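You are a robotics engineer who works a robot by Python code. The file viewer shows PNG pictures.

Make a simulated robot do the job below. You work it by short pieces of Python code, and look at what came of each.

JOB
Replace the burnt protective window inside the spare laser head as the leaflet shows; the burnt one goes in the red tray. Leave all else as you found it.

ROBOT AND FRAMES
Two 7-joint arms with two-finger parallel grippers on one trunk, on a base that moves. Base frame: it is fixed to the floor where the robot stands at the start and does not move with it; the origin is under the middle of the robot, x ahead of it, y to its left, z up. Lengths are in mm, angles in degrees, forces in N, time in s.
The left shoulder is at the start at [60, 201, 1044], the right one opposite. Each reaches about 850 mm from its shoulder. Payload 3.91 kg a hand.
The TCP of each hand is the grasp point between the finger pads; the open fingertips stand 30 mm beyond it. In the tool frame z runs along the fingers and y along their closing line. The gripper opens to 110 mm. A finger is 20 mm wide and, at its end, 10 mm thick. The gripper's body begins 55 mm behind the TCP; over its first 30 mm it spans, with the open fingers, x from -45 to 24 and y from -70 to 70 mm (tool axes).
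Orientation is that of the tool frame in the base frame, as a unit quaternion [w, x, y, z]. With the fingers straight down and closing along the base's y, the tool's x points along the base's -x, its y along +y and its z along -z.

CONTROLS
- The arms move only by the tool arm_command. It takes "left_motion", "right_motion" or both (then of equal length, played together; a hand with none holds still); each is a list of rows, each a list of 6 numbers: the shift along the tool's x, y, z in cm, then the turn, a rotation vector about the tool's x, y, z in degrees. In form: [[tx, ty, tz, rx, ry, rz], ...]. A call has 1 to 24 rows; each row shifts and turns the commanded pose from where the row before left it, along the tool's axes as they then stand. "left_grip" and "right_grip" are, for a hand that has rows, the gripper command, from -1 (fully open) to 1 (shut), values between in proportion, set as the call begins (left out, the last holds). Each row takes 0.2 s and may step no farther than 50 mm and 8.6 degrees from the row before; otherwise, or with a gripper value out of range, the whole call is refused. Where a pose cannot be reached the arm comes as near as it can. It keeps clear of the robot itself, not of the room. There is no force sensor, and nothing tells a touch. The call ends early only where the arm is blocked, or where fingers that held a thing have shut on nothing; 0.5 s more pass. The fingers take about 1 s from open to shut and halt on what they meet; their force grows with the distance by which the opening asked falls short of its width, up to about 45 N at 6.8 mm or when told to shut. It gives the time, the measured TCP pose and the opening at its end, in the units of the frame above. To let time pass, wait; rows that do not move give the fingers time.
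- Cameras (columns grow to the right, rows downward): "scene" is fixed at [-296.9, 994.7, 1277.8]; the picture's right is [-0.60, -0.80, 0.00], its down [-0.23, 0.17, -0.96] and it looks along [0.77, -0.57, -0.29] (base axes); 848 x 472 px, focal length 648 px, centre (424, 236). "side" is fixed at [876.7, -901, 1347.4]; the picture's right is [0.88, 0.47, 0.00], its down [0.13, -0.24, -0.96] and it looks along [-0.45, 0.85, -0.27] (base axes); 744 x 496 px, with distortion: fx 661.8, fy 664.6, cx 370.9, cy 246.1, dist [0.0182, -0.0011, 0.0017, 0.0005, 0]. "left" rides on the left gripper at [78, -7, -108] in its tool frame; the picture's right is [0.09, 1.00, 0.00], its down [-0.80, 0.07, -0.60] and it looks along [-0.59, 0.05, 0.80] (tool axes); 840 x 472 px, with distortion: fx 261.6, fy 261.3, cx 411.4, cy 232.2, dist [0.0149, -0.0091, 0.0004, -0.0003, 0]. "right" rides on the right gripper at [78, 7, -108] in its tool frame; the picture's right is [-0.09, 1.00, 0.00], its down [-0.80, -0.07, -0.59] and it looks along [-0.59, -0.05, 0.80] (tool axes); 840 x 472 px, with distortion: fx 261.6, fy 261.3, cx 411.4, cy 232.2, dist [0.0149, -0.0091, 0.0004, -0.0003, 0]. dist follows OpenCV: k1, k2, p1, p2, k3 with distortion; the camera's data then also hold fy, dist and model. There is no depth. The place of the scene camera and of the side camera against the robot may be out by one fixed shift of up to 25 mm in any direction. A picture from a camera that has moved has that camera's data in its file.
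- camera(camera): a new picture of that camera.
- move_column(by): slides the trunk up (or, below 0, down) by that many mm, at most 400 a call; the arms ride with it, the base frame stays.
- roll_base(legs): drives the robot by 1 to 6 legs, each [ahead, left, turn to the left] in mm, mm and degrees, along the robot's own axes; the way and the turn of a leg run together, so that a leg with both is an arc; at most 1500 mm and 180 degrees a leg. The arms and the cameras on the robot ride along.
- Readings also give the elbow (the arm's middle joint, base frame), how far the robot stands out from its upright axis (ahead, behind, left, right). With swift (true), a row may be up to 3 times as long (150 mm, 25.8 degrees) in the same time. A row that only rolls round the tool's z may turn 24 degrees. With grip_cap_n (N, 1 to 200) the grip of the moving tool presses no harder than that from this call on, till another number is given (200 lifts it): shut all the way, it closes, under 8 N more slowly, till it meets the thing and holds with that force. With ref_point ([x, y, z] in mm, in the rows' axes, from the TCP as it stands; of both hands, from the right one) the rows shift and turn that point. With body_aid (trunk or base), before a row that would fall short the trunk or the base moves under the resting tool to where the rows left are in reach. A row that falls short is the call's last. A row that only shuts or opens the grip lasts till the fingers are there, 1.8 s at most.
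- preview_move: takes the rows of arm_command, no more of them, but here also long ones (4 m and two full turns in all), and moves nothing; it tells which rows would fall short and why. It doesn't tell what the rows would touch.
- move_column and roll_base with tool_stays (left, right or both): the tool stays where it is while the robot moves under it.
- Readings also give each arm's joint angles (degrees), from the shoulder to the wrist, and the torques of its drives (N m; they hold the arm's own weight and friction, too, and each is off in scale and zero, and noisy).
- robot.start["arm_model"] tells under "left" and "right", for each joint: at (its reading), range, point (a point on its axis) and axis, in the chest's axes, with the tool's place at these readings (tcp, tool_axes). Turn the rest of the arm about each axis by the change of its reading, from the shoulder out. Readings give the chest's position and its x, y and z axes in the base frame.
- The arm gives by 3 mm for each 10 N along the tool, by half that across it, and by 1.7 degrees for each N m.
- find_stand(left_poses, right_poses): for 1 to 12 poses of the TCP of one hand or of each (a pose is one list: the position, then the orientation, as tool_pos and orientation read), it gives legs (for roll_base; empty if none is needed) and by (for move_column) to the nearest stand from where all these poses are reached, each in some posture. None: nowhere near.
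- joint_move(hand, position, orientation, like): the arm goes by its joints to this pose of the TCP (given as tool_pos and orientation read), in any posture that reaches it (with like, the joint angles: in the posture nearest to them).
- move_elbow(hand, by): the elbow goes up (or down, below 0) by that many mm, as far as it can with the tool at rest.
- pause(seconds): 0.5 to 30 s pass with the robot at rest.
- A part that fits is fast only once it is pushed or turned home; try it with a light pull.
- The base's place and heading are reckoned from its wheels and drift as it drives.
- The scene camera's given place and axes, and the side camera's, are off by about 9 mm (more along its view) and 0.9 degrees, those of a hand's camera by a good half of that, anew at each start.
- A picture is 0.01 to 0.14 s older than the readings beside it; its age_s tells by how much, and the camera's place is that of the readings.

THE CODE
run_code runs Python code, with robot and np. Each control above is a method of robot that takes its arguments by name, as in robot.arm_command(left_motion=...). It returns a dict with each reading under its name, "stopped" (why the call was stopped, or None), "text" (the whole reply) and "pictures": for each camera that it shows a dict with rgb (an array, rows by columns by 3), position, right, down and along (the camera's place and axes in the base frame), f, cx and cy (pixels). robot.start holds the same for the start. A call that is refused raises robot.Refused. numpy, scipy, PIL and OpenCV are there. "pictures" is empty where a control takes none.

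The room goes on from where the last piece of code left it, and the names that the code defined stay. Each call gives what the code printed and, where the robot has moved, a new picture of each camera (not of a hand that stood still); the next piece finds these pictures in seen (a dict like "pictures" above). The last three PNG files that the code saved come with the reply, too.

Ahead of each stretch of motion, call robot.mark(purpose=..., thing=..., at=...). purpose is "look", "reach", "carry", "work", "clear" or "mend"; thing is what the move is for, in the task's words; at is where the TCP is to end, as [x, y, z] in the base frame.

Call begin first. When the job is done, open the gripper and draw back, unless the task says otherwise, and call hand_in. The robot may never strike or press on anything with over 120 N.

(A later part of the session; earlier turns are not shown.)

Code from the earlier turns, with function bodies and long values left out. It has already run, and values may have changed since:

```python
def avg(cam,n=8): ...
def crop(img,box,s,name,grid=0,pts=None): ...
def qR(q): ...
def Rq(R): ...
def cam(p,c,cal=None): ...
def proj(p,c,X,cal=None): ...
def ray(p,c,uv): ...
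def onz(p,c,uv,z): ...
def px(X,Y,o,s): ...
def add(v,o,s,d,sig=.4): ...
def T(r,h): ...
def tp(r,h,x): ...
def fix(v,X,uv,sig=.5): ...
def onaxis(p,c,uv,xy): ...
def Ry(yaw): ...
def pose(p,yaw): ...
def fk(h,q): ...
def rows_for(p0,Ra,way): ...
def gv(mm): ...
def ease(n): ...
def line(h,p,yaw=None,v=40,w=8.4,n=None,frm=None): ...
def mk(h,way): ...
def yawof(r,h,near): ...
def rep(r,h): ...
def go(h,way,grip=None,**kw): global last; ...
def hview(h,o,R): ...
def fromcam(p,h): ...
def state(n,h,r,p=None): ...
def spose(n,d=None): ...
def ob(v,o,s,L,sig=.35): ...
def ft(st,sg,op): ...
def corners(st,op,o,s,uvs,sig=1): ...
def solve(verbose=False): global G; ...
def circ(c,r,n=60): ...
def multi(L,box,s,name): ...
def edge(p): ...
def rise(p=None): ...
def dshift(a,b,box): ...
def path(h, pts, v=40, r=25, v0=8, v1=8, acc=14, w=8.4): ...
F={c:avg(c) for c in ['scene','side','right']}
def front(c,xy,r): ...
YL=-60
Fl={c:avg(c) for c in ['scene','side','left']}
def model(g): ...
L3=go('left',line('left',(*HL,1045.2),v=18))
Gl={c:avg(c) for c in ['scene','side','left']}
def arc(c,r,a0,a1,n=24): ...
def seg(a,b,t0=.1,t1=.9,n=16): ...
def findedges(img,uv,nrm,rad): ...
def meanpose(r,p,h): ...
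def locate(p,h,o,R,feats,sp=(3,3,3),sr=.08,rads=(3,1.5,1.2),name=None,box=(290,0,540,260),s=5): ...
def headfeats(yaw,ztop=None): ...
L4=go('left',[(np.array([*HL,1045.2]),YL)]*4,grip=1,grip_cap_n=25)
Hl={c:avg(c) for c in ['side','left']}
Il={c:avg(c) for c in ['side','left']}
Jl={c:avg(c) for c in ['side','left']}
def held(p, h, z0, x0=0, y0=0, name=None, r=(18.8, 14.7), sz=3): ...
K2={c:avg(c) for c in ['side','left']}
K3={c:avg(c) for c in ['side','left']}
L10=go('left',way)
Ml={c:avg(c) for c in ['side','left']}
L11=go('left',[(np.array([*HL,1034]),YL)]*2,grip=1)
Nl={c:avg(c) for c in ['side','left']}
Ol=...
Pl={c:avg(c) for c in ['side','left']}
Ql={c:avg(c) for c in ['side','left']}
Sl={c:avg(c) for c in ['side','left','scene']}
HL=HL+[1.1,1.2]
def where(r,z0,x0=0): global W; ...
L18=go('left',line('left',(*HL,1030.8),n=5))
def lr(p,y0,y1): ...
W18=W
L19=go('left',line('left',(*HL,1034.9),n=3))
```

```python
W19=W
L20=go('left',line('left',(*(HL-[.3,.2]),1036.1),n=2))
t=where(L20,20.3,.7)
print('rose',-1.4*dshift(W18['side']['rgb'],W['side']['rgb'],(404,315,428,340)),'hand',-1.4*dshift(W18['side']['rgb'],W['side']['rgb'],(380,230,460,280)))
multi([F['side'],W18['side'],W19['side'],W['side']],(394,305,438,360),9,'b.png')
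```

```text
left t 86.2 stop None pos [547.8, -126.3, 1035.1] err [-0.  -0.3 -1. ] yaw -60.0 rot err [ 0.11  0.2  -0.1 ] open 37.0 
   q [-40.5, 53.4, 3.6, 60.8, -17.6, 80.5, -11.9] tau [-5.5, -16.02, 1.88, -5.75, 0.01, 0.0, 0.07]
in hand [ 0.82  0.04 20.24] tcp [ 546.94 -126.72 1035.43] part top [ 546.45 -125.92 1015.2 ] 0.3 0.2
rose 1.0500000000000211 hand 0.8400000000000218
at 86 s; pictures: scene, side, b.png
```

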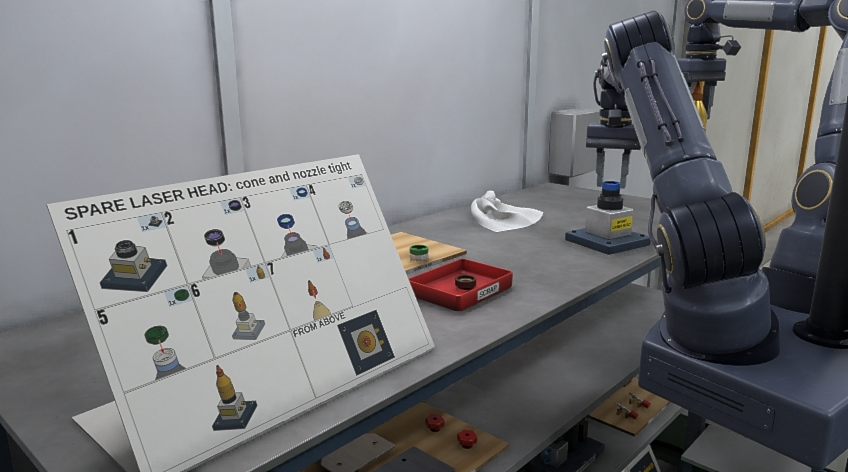

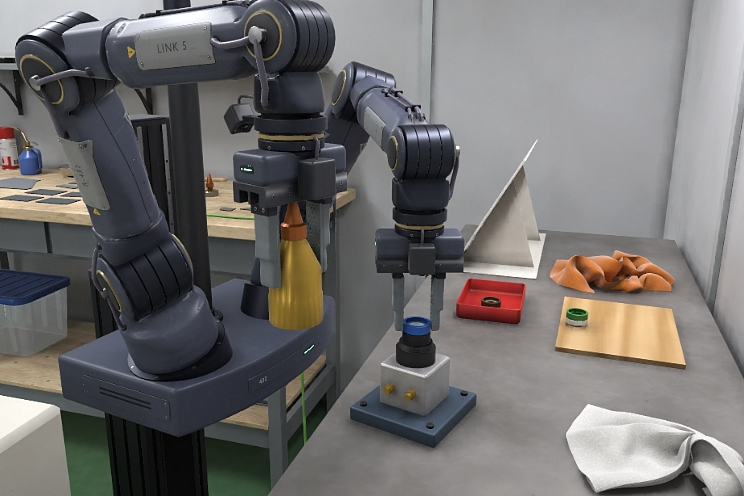

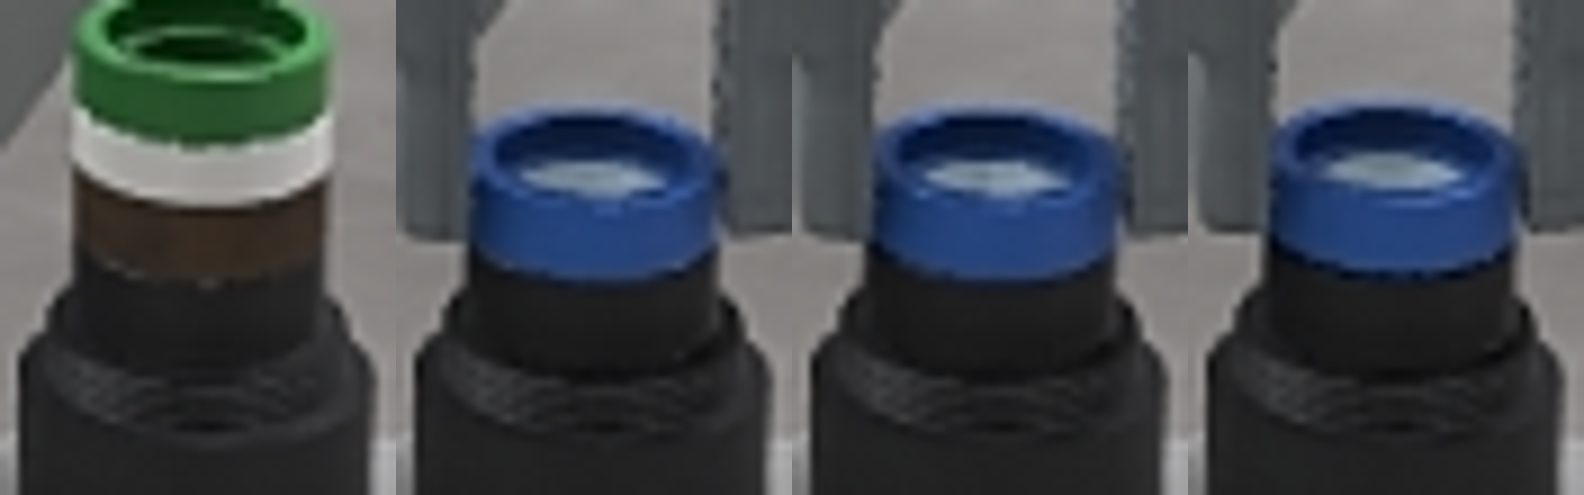

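```python
for n,p in dict(F=F,Fl=Fl,Gl=Gl,Hl_grip=Hl,Il_off=Il,Jl=Jl,Ml=Ml,Nl_grip=Nl,Ol_off=Ol,Pl=Pl,Ql=Ql,Sl=Sl,W18=W18,W19=W19,W=W).items():
    g=p['side']['rgb'].astype(float).mean(2)
    print(n.ljust(8),'lens',g[333:336,399:404].mean(0).round(0),g[334:337,426:432].mean(0).round(0),' window',g[326:329,399:404].mean(0).round(0),g[327:330,427:433].mean(0).round(0))
for n,r,p,z,y in (('green before',L3,Gl,11.5,1.3),('green gripped',L4,Hl,11,0),('burnt before',L10,Ml,20,0),('burnt gripped',L11,Nl,20,0)):
    e,_=held(p['left'],'left',z,0,y); o,R,_=locate(p['left'],'left',*meanpose(r,p['left'],'left'),headfeats(YL)); print(n,o+R@e)
d=(Pl['side']['rgb'].astype(float)-F['side']['rgb'])*3+128
d2=(Jl['side']['rgb'].astype(float)-F['side']['rgb'])*3+128
multi([np.clip(d,0,255).astype(np.uint8),np.clip(d2,0,255).astype(np.uint8)],(385,300,445,375),10,'a.png')
```

```text
F        lens [130. 133. 129.  51.  27.] [ 40.  40.  40.  56. 118. 140.]  window [137. 139. 140.  65.  39.] [ 45.  46.  47. 100. 138. 133.]
Fl       lens [128. 131. 127.  50.  26.] [ 34.  36.  37.  54. 114. 135.]  window [132. 134. 135.  64.  40.] [ 42.  43.  42.  93. 132. 126.]
Gl       lens [128. 131. 126.  46.  21.] [ 33.  34.  35.  51. 113. 134.]  window [133. 134. 136.  56.  29.] [ 39.  39.  37.  90. 132. 126.]
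Hl_grip  lens [127. 131. 126.  51.  27.] [ 34.  32.  35.  52. 114. 135.]  window [132. 134. 136.  54.  28.] [ 37.  36.  31.  88. 132. 126.]
Il_off   lens [127. 131. 126.  54.  29.] [ 34.  33.  36.  53. 114. 135.]  window [132. 135. 135.  64.  40.] [ 41.  40.  38.  91. 132. 126.]
Jl       lens [123. 126. 122.  54.  31.] [ 38.  37.  38.  54. 111. 130.]  window [127. 128. 129.  64.  42.] [ 44.  45.  46.  92. 124. 119.]
Ml       lens [128. 131. 126.  48.  22.] [ 32.  31.  33.  49. 113. 135.]  window [133. 134. 136.  53.  27.] [ 35.  35.  30.  87. 132. 126.]
Nl_grip  lens [128. 132. 127.  46.  22.] [ 33.  32.  34.  50. 114. 136.]  window [67. 73. 75. 47. 22.] [31. 29. 34. 30. 58. 74.]
Ol_off   lens [127. 131. 126.  47.  25.] [ 34.  35.  35.  51. 113. 135.]  window [133. 133. 134. 133. 113.] [ 75.  95. 120. 127. 126. 126.]
Pl       lens [127. 130. 126.  48.  26.] [ 50.  43.  41.  54. 115. 136.]  window [131. 131. 132. 132. 116.] [ 90. 102. 120. 125. 125. 126.]
Ql       lens [118. 121. 117.  46.  27.] [ 49.  44.  40.  52. 108. 126.]  window [124. 124. 124. 124. 111.] [ 87. 100. 117. 122. 121. 122.]
Sl       lens [127. 131. 125.  46.  22.] [ 33.  35.  35.  51. 113. 134.]  window [134. 134. 135. 139. 114.] [ 72.  95. 122. 128. 126. 126.]
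W18      lens [127. 135.  92.  23.  26.] [ 40.  34.  38.  72. 134. 132.]  window [68. 74. 77. 51. 38.] [66. 65. 75. 64. 70. 78.]
W19      lens [127. 133. 114.  40.  21.] [ 43.  34.  35.  58. 124. 134.]  window [74. 71. 75. 78. 41.] [65. 64. 63. 71. 49. 78.]
W        lens [128. 129. 139.  61.  19.] [ 29.  32.  34.  39.  98. 138.]  window [75. 71. 75. 81. 44.] [68. 64. 66. 80. 51. 78.]
green before [ 546.31 -126.25 1034.06]
green gripped [ 545.72 -126.04 1034.27]
burnt before [ 546.08 -126.18 1014.5 ]
burnt gripped [ 546.19 -126.91 1013.85]
at 86 s; pictures: a.png
```

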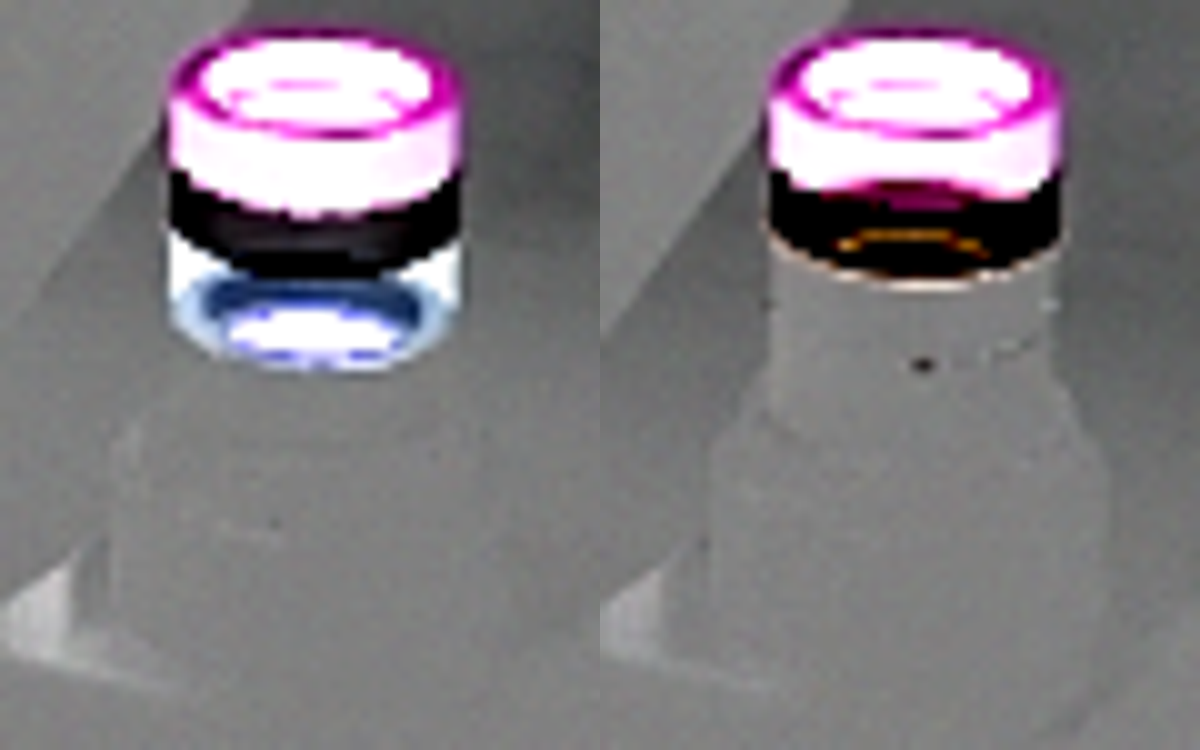

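```python
def gam(p,g=.45,lo=5,hi=140): return (np.clip((p['rgb'].astype(float)-lo)/(hi-lo),0,1)**g*255).astype(np.uint8)
W20={c:avg(c,16) for c in ['side','left','right','scene']}
multi([gam(p['side'],.7) for p in (Nl,W18,W19,W20)],(394,315,438,360),9,'a.png')
multi([gam(p['left'],.7,5,100) for p in (Nl,W18,W19,W20)],(385,130,440,195),7,'b.png')
multi([gam(p['right'],.7,5,120) for p in (F,W20)],(590,55,680,130),9,'c.png')
```

```text
at 86 s; pictures: a.png, b.png, c.png
```

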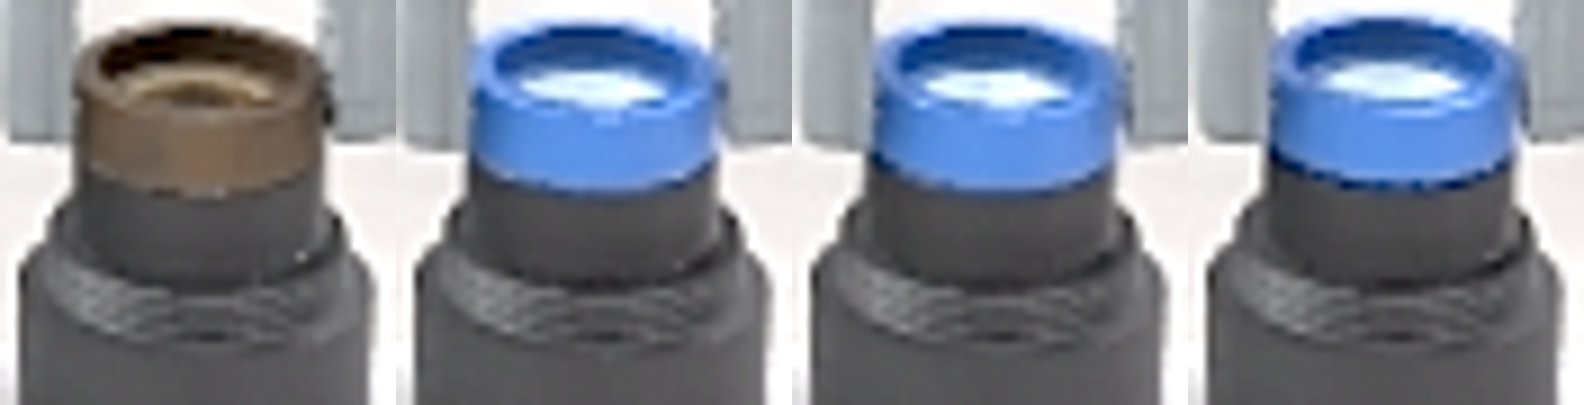

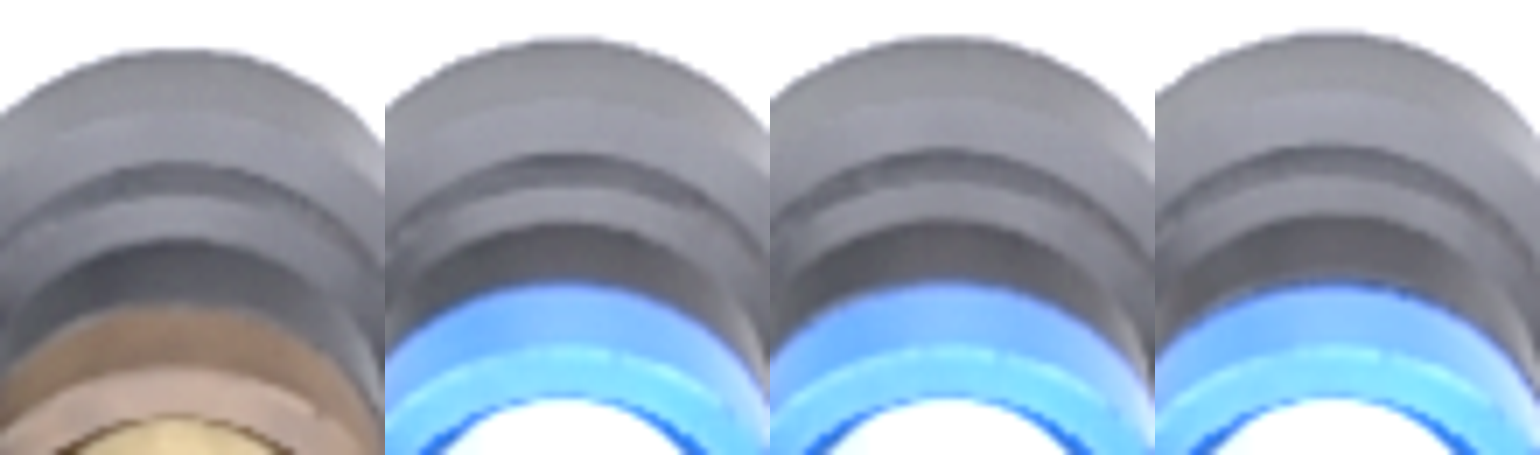

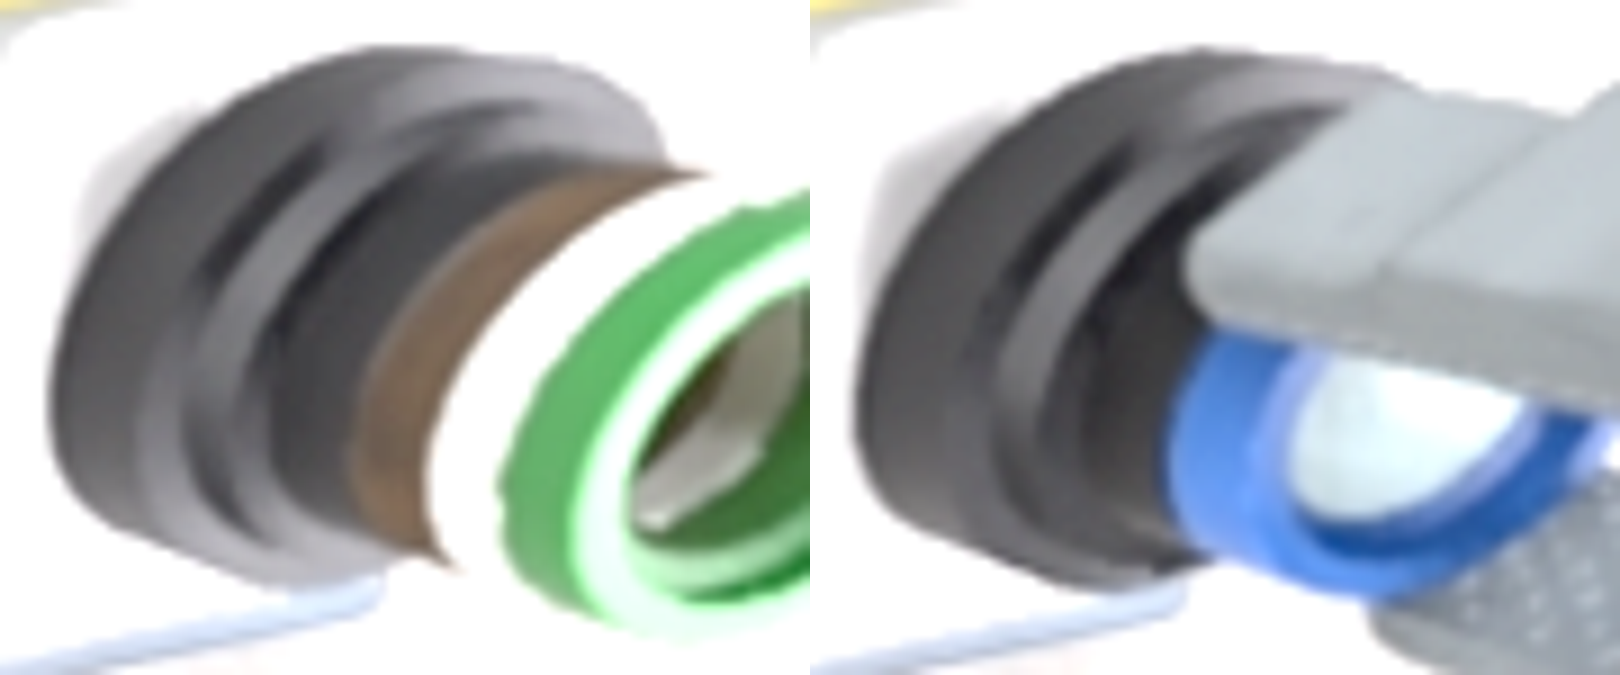

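```python
robot.mark(purpose='work',thing='new protective window (press home on the lens)',at=[546.5,-127,1034])
L21=go('left',line('left',(*(HL+[0,-.5]),1029.2),n=4))
t=where(L21,20.3,.7); W21=W
print('rose',-1.4*dshift(W18['side']['rgb'],W['side']['rgb'],(404,315,428,340)))
multi([gam(p['side'],.7) for p in (Nl,W18,W21)],(394,315,438,360),11,'a.png')
```

```text
left t 87.1 stop None pos [547.7, -125.0, 1034.2] err [-0.4  1.3  5. ] yaw -60.0 rot err [ 0.  0. -0.] open 37.0 
   q [-40.5, 53.5, 3.6, 61.1, -17.7, 80.0, -11.7] tau [-2.56, -11.27, 0.85, -3.72, -0.11, -0.6, -0.04]
in hand [ 0.85  0.03 20.22] tcp [ 546.39 -127.27 1034.14] part top [ 545.93 -126.43 1013.93] 0.29 0.16
rose -0.13999999999997462
at 87 s; pictures: scene, side, a.png
```

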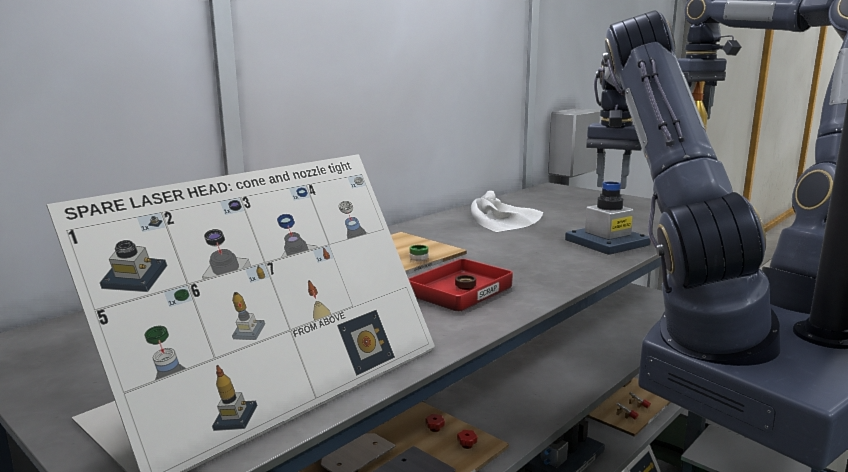

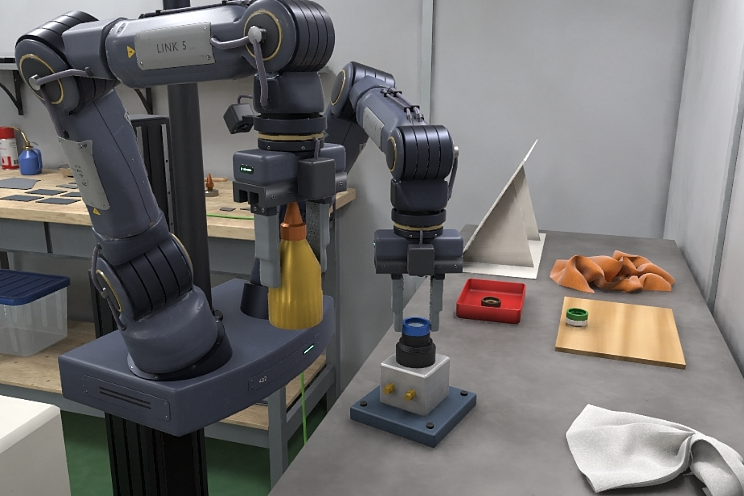

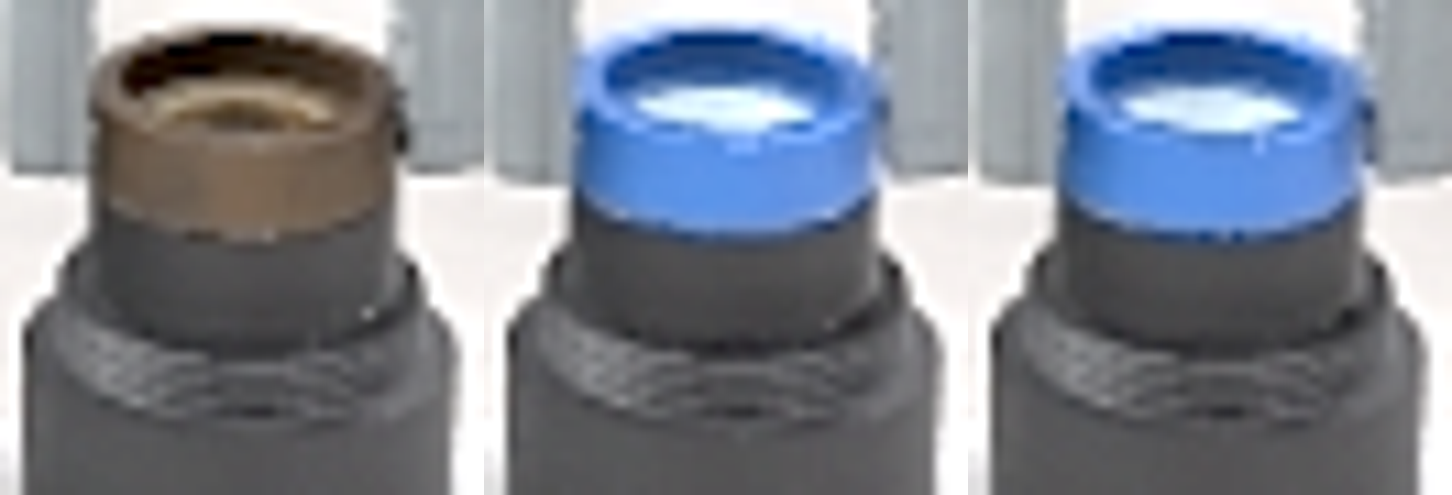

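```python
HL=np.array([547.8,-126.3])
robot.mark(purpose='clear',thing='new protective window',at=[546.5,-127,1034])
go('left',line('left',(*HL,1034.0),n=2))
L22=go('left',[(np.array([*HL,1034.0]),YL)],grip=gv(60)); where(L22,20,.7)
PK=np.array([686.9,285.4])
robot.mark(purpose='reach',thing='white and green rings',at=[686,286,925.5])
way=path('left',[((*HL,1092),YL),((*PK,995),YL),((*PK,926.8),YL)],v=45,r=[28,35],v0=10,acc=14,v1=6); print(len(way))
L23=go('left',way)
Tl={c:avg(c) for c in ['side','left']}
for x0,y0 in ((0,0),(0,2),(0,-2),(2,0),(-2,0)): print(held(Tl['left'],'left',11,x0,y0))
multi([K2['left'],Tl['left']],(350,150,475,275),6,'a.png'); multi([Jl['side'],Tl['side']],(385,300,445,375),12,'b.png')
```

```text
left t 87.7 stop None pos [547.8, -125.1, 1034.3] err [0.  1.2 0.3] yaw -60.0 rot err [-0.04  0.16 -0.  ] open 37.0 
   q [-40.5, 53.4, 3.6, 61.1, -17.6, 80.2, -11.8] tau [-4.72, -15.82, 2.15, -5.68, 0.13, 0.1, -0.01]
left t 88.5 stop None pos [547.0, -126.1, 1034.3] err [-0.8  0.2  0.3] yaw -60 rot err [ 0.02  0.26 -0.16] open 59.8 
   q [-40.5, 53.6, 3.6, 60.7, -17.6, 80.5, -11.8] tau [-5.15, -16.55, 1.8, -5.62, 0.01, -0.01, 0.03]
in hand [ 1.3   0.1  20.14] tcp [ 546.53 -127.73 1034.62] part top [ 545.83 -126.44 1014.49] 0.41 0.17
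16
left t 92.7 stop None pos [685.7, 287.1, 928.6] err [-1.2  1.7  1.8] yaw -60.0 rot err [ 0.02  0.26 -0.16] open 59.8 
   q [4.3, 49.8, -1.7, 59.9, -20.0, 69.7, -58.5] tau [-7.08, -18.12, 1.9, -5.0, -0.02, -0.09, 0.07]
(array([ 0.4 , -0.83, 12.83]), np.float64(0.4))
(array([ 0.32,  2.19, 10.18]), np.float64(0.41))
(array([ 0.4 , -0.84, 12.83]), np.float64(0.43))
(array([ 0.41, -0.79, 12.82]), np.float64(0.43))
(array([-3.63, -0.14, 12.59]), np.float64(0.41))
at 93 s; pictures: scene, left, side, a.png, b.png
```

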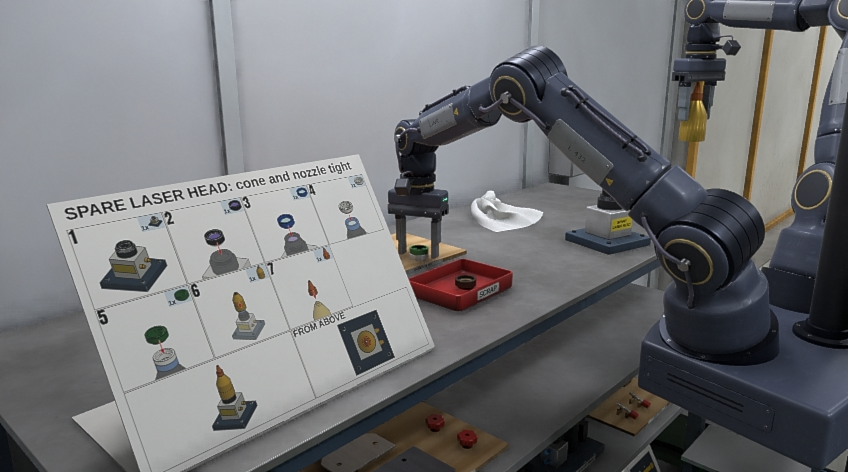

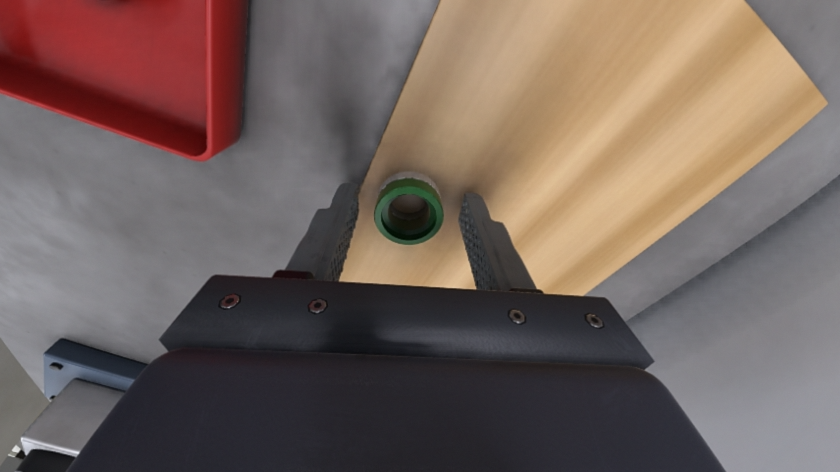

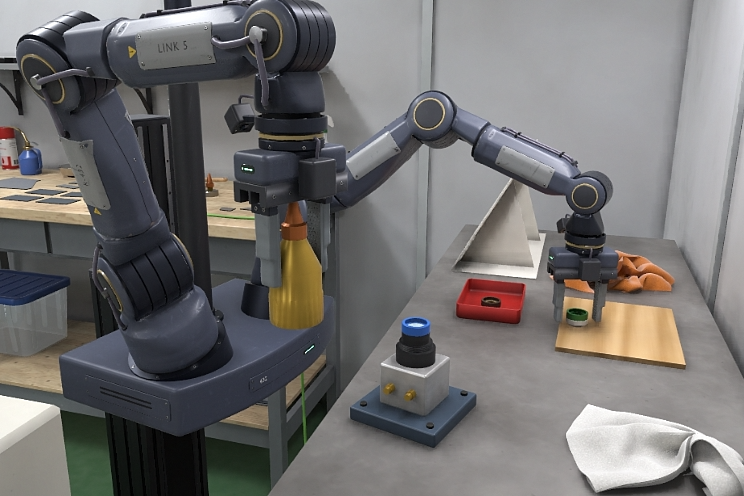

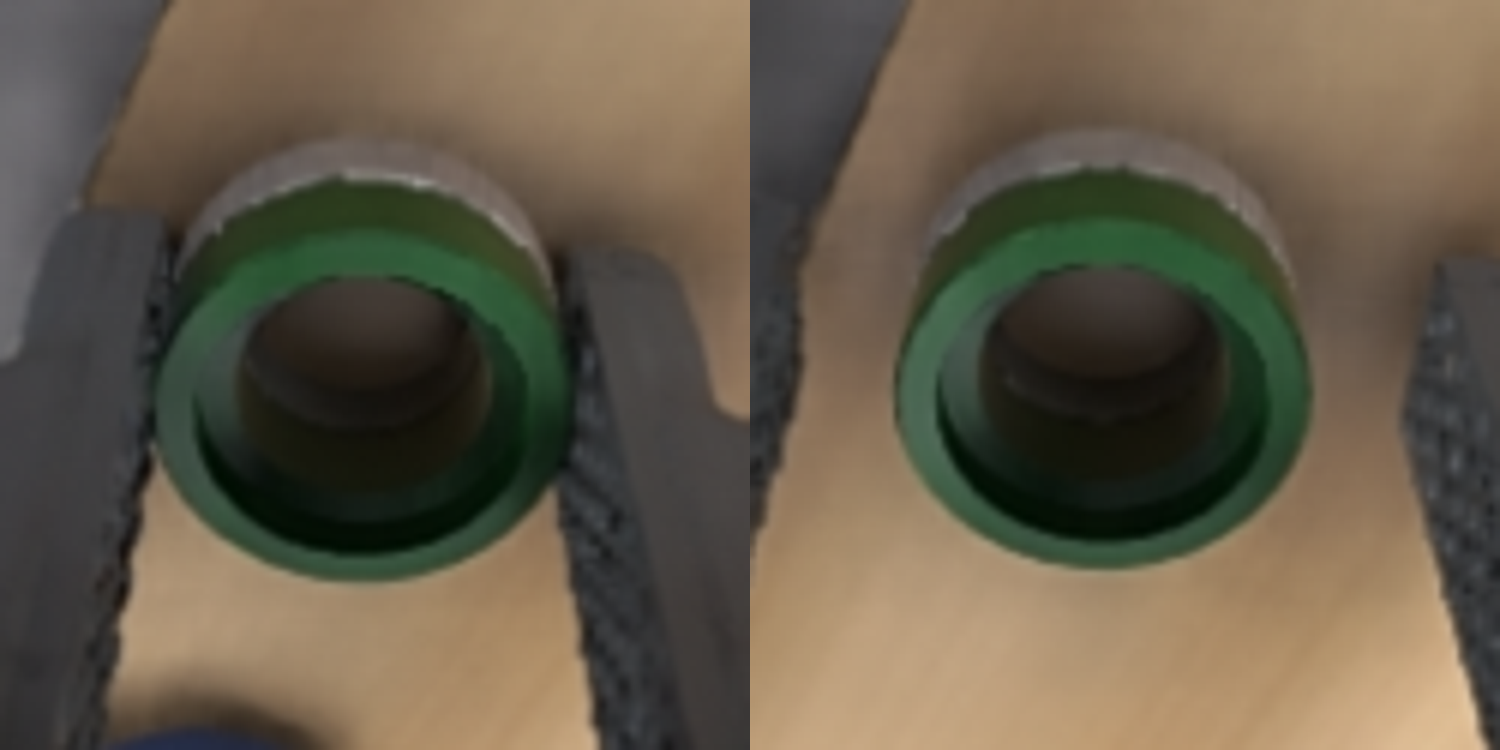

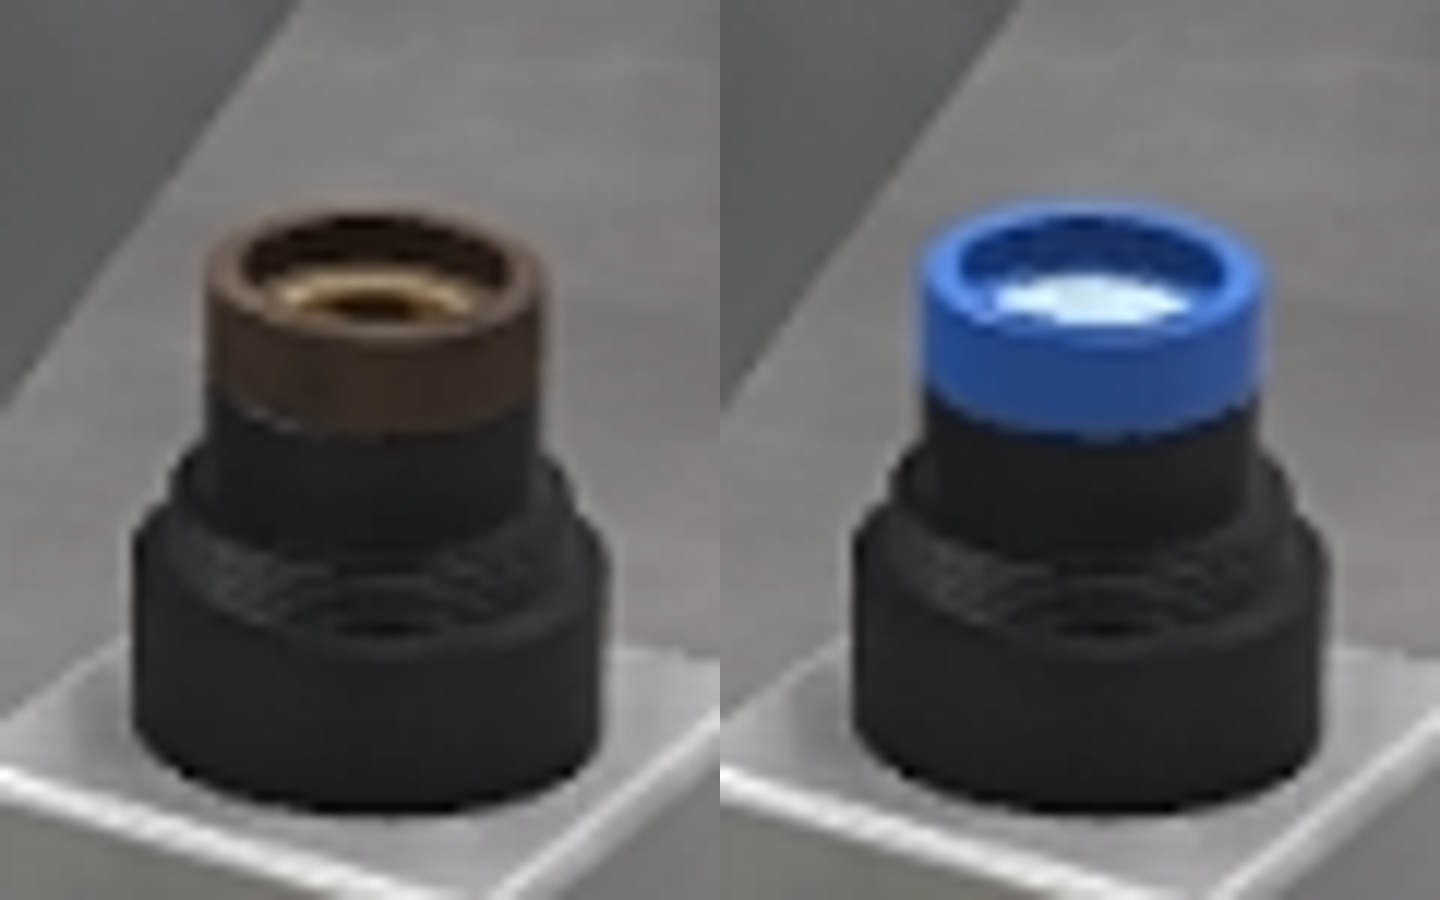

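```python
d=Ry(YL)@np.array([.2,-.9,1.2]); PK=PK+d[:2]; zk=926.8+d[2]
robot.mark(purpose='reach',thing='white and green rings',at=[686,286,925.7])
L24=go('left',[(np.array([*PK,zk]),YL)]*2,grip=1)
print(held(avg('left'),'left',11.5))
assert 35<L24['left_opening']<39.5
robot.mark(purpose='carry',thing='white and green rings',at=[546.3,-126.3,1056])
HL=np.array([547.4,-125.8])
way=path('left',[((*PK,990),YL),((*HL,1116),YL),((*HL,1056),YL)],v=44,r=[30,35],v0=8,acc=12,v1=5); print(len(way))
L25=go('left',way)
t=where(L25,11.5,.3)
multi([Hl['side'],W['side']],(380,270,455,370),10,'b.png'); multi([Hl['left'],W['left']],(350,110,475,260),6,'c.png')
```

```text
left t 94.1 stop None pos [685.0, 287.9, 926.4] err [-1.02  2.78  0.8 ] yaw -60 rot err [-0.14  0.21 -0.1 ] open 37.6 
   q [4.4, 49.8, -1.7, 60.1, -19.9, 69.4, -58.6] tau [-6.91, -17.33, 2.04, -5.69, -0.03, 0.06, 0.03]
(array([ 0.46, -0.2 , 11.53]), np.float64(0.39))
17
left t 98.0 stop None pos [547.8, -127.8, 1056.3] err [ 0.4 -2.   0.3] yaw -60.0 rot err [ 0.06  0.1  -0.1 ] open 37.2 
   q [-40.9, 53.0, 4.3, 57.8, -17.8, 83.9, -12.0] tau [-5.44, -16.45, 1.85, -5.6, 0.01, -0.03, 0.04]
in hand [ 0.17  0.02 11.67] tcp [ 547.68 -128.   1056.26] part top [ 547.55 -127.79 1044.58] 0.3 0.14
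at 98 s; pictures: scene, left, side, b.png, c.png
```

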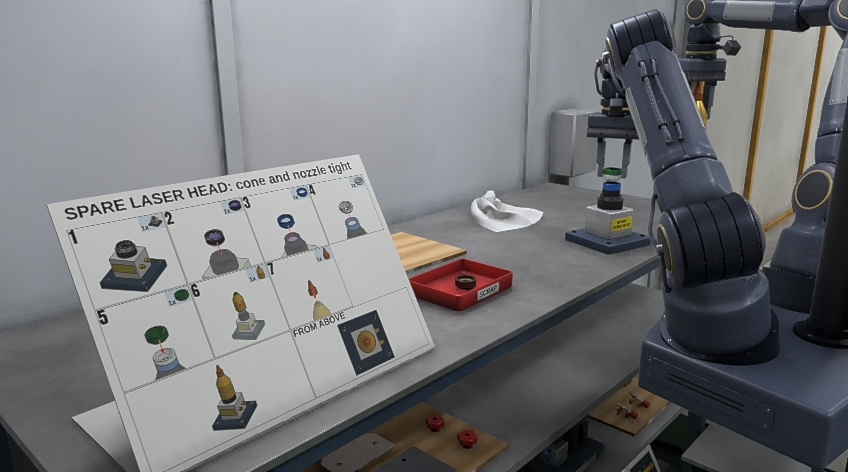

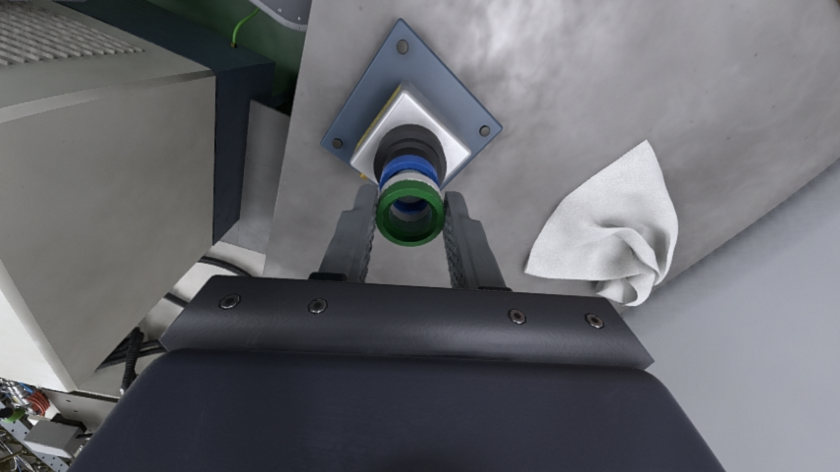

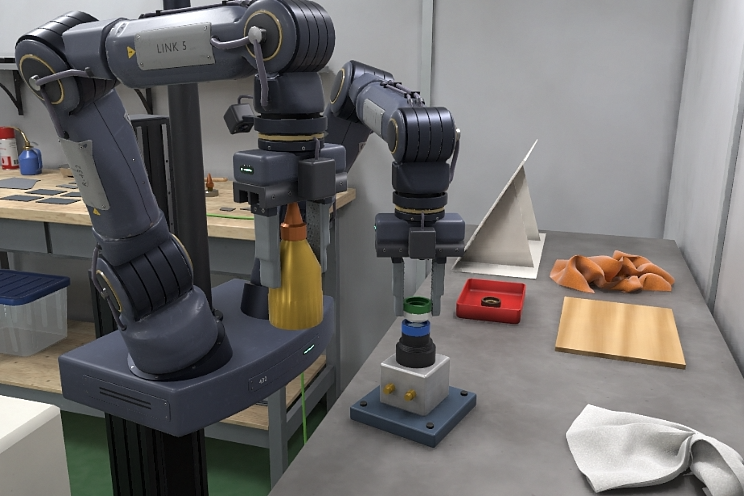

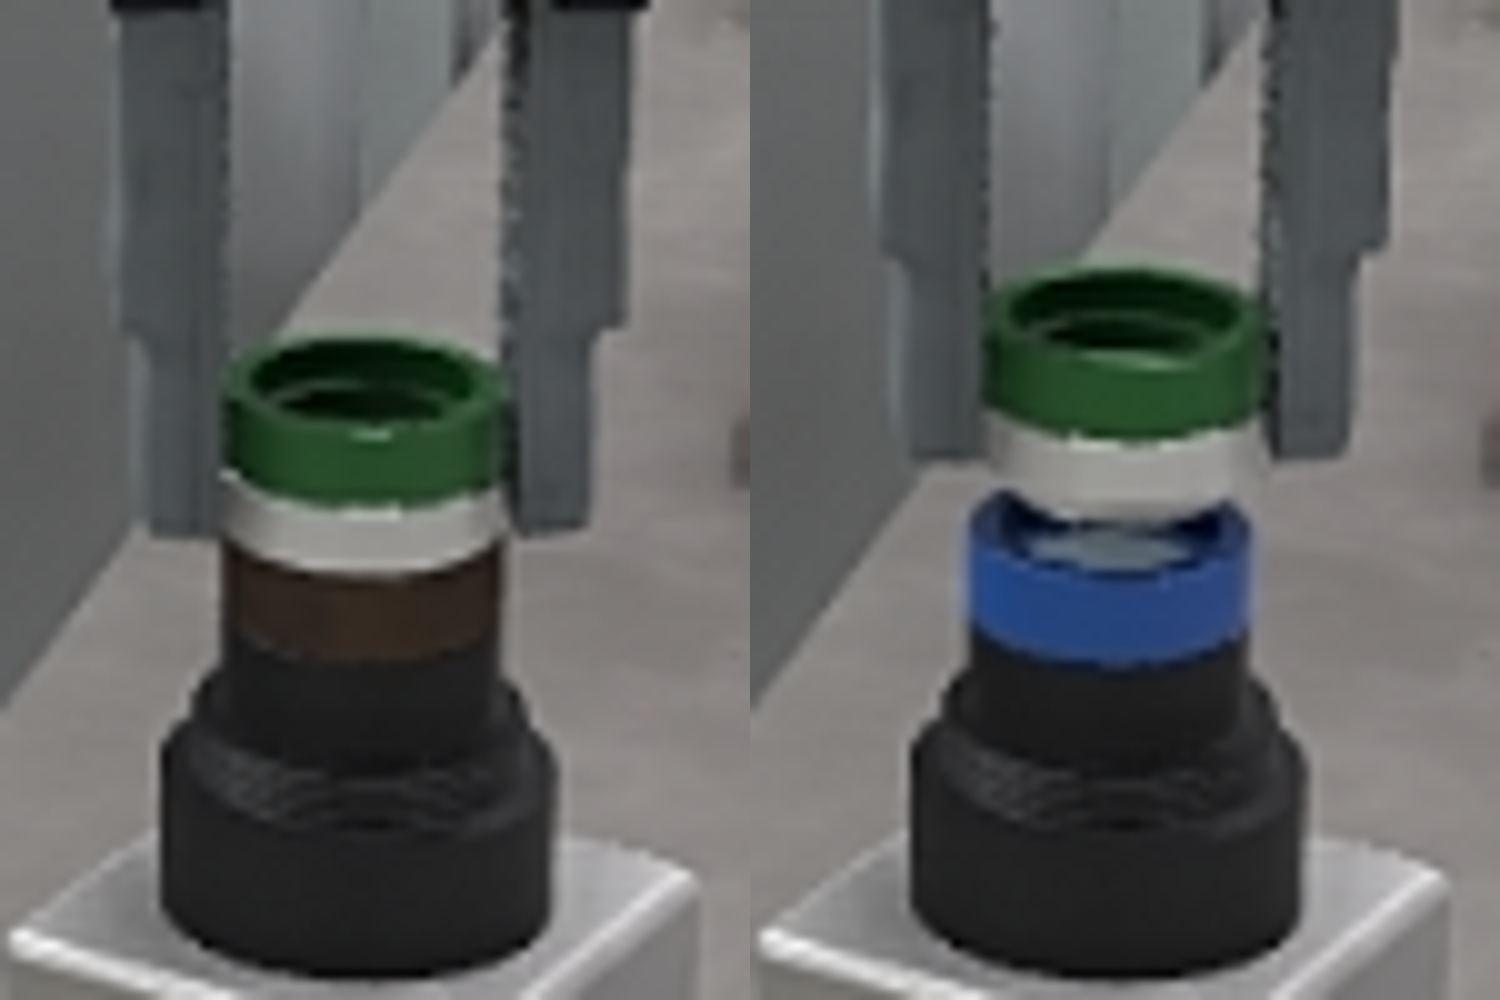

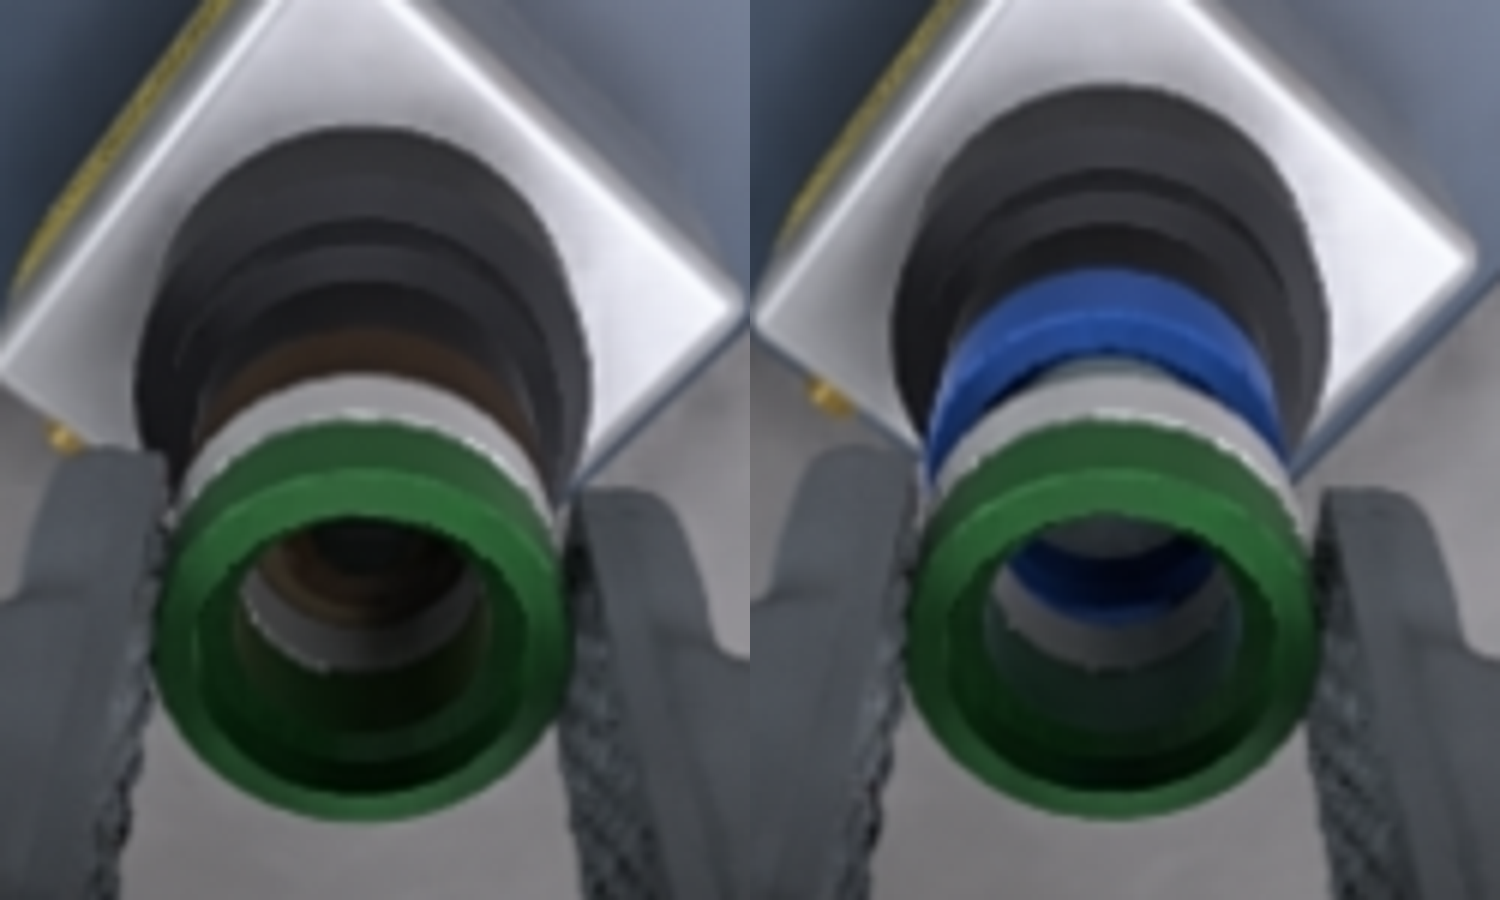

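```python
HL=HL+[-1.4,1.2]
robot.mark(purpose='carry',thing='white and green rings',at=[546.2,-126.5,1052])
L26=go('left',line('left',(*HL,1052),n=2))
t=where(L26,11.6,.2)
err=np.array([545.95,-126.35])-t[:2]; print(err)
if np.linalg.norm(err)<.7:
    HL=HL+err*.7+[.15,0]
    robot.mark(purpose='work',thing='white and green rings (press home on the window)',at=[546.2,-126.5,1045.8])
    L27=go('left',line('left',(*HL,1042.5),n=5)); t=where(L27,11.6,.2)
multi([Hl['side'],W['side']],(380,270,455,370),10,'b.png'); multi([Hl['left'],W['left']],(350,110,475,260),6,'c.png')
```

```text
left t 99.3 stop None pos [545.4, -123.3, 1051.5] err [-0.6  1.3 -0.5] yaw -60.0 rot err [ 0.06  0.1  -0.1 ] open 37.2 
   q [-40.7, 52.5, 4.2, 59.4, -17.8, 82.8, -11.8] tau [-4.84, -16.79, 1.76, -5.56, 0.01, 0.0, -0.01]
in hand [ 0.21  0.01 11.64] tcp [ 544.99 -126.04 1052.01] part top [ 544.86 -125.82 1040.37] 0.3 0.18
[ 1.09 -0.53]
at 99 s; pictures: scene, left, side, b.png, c.png
```

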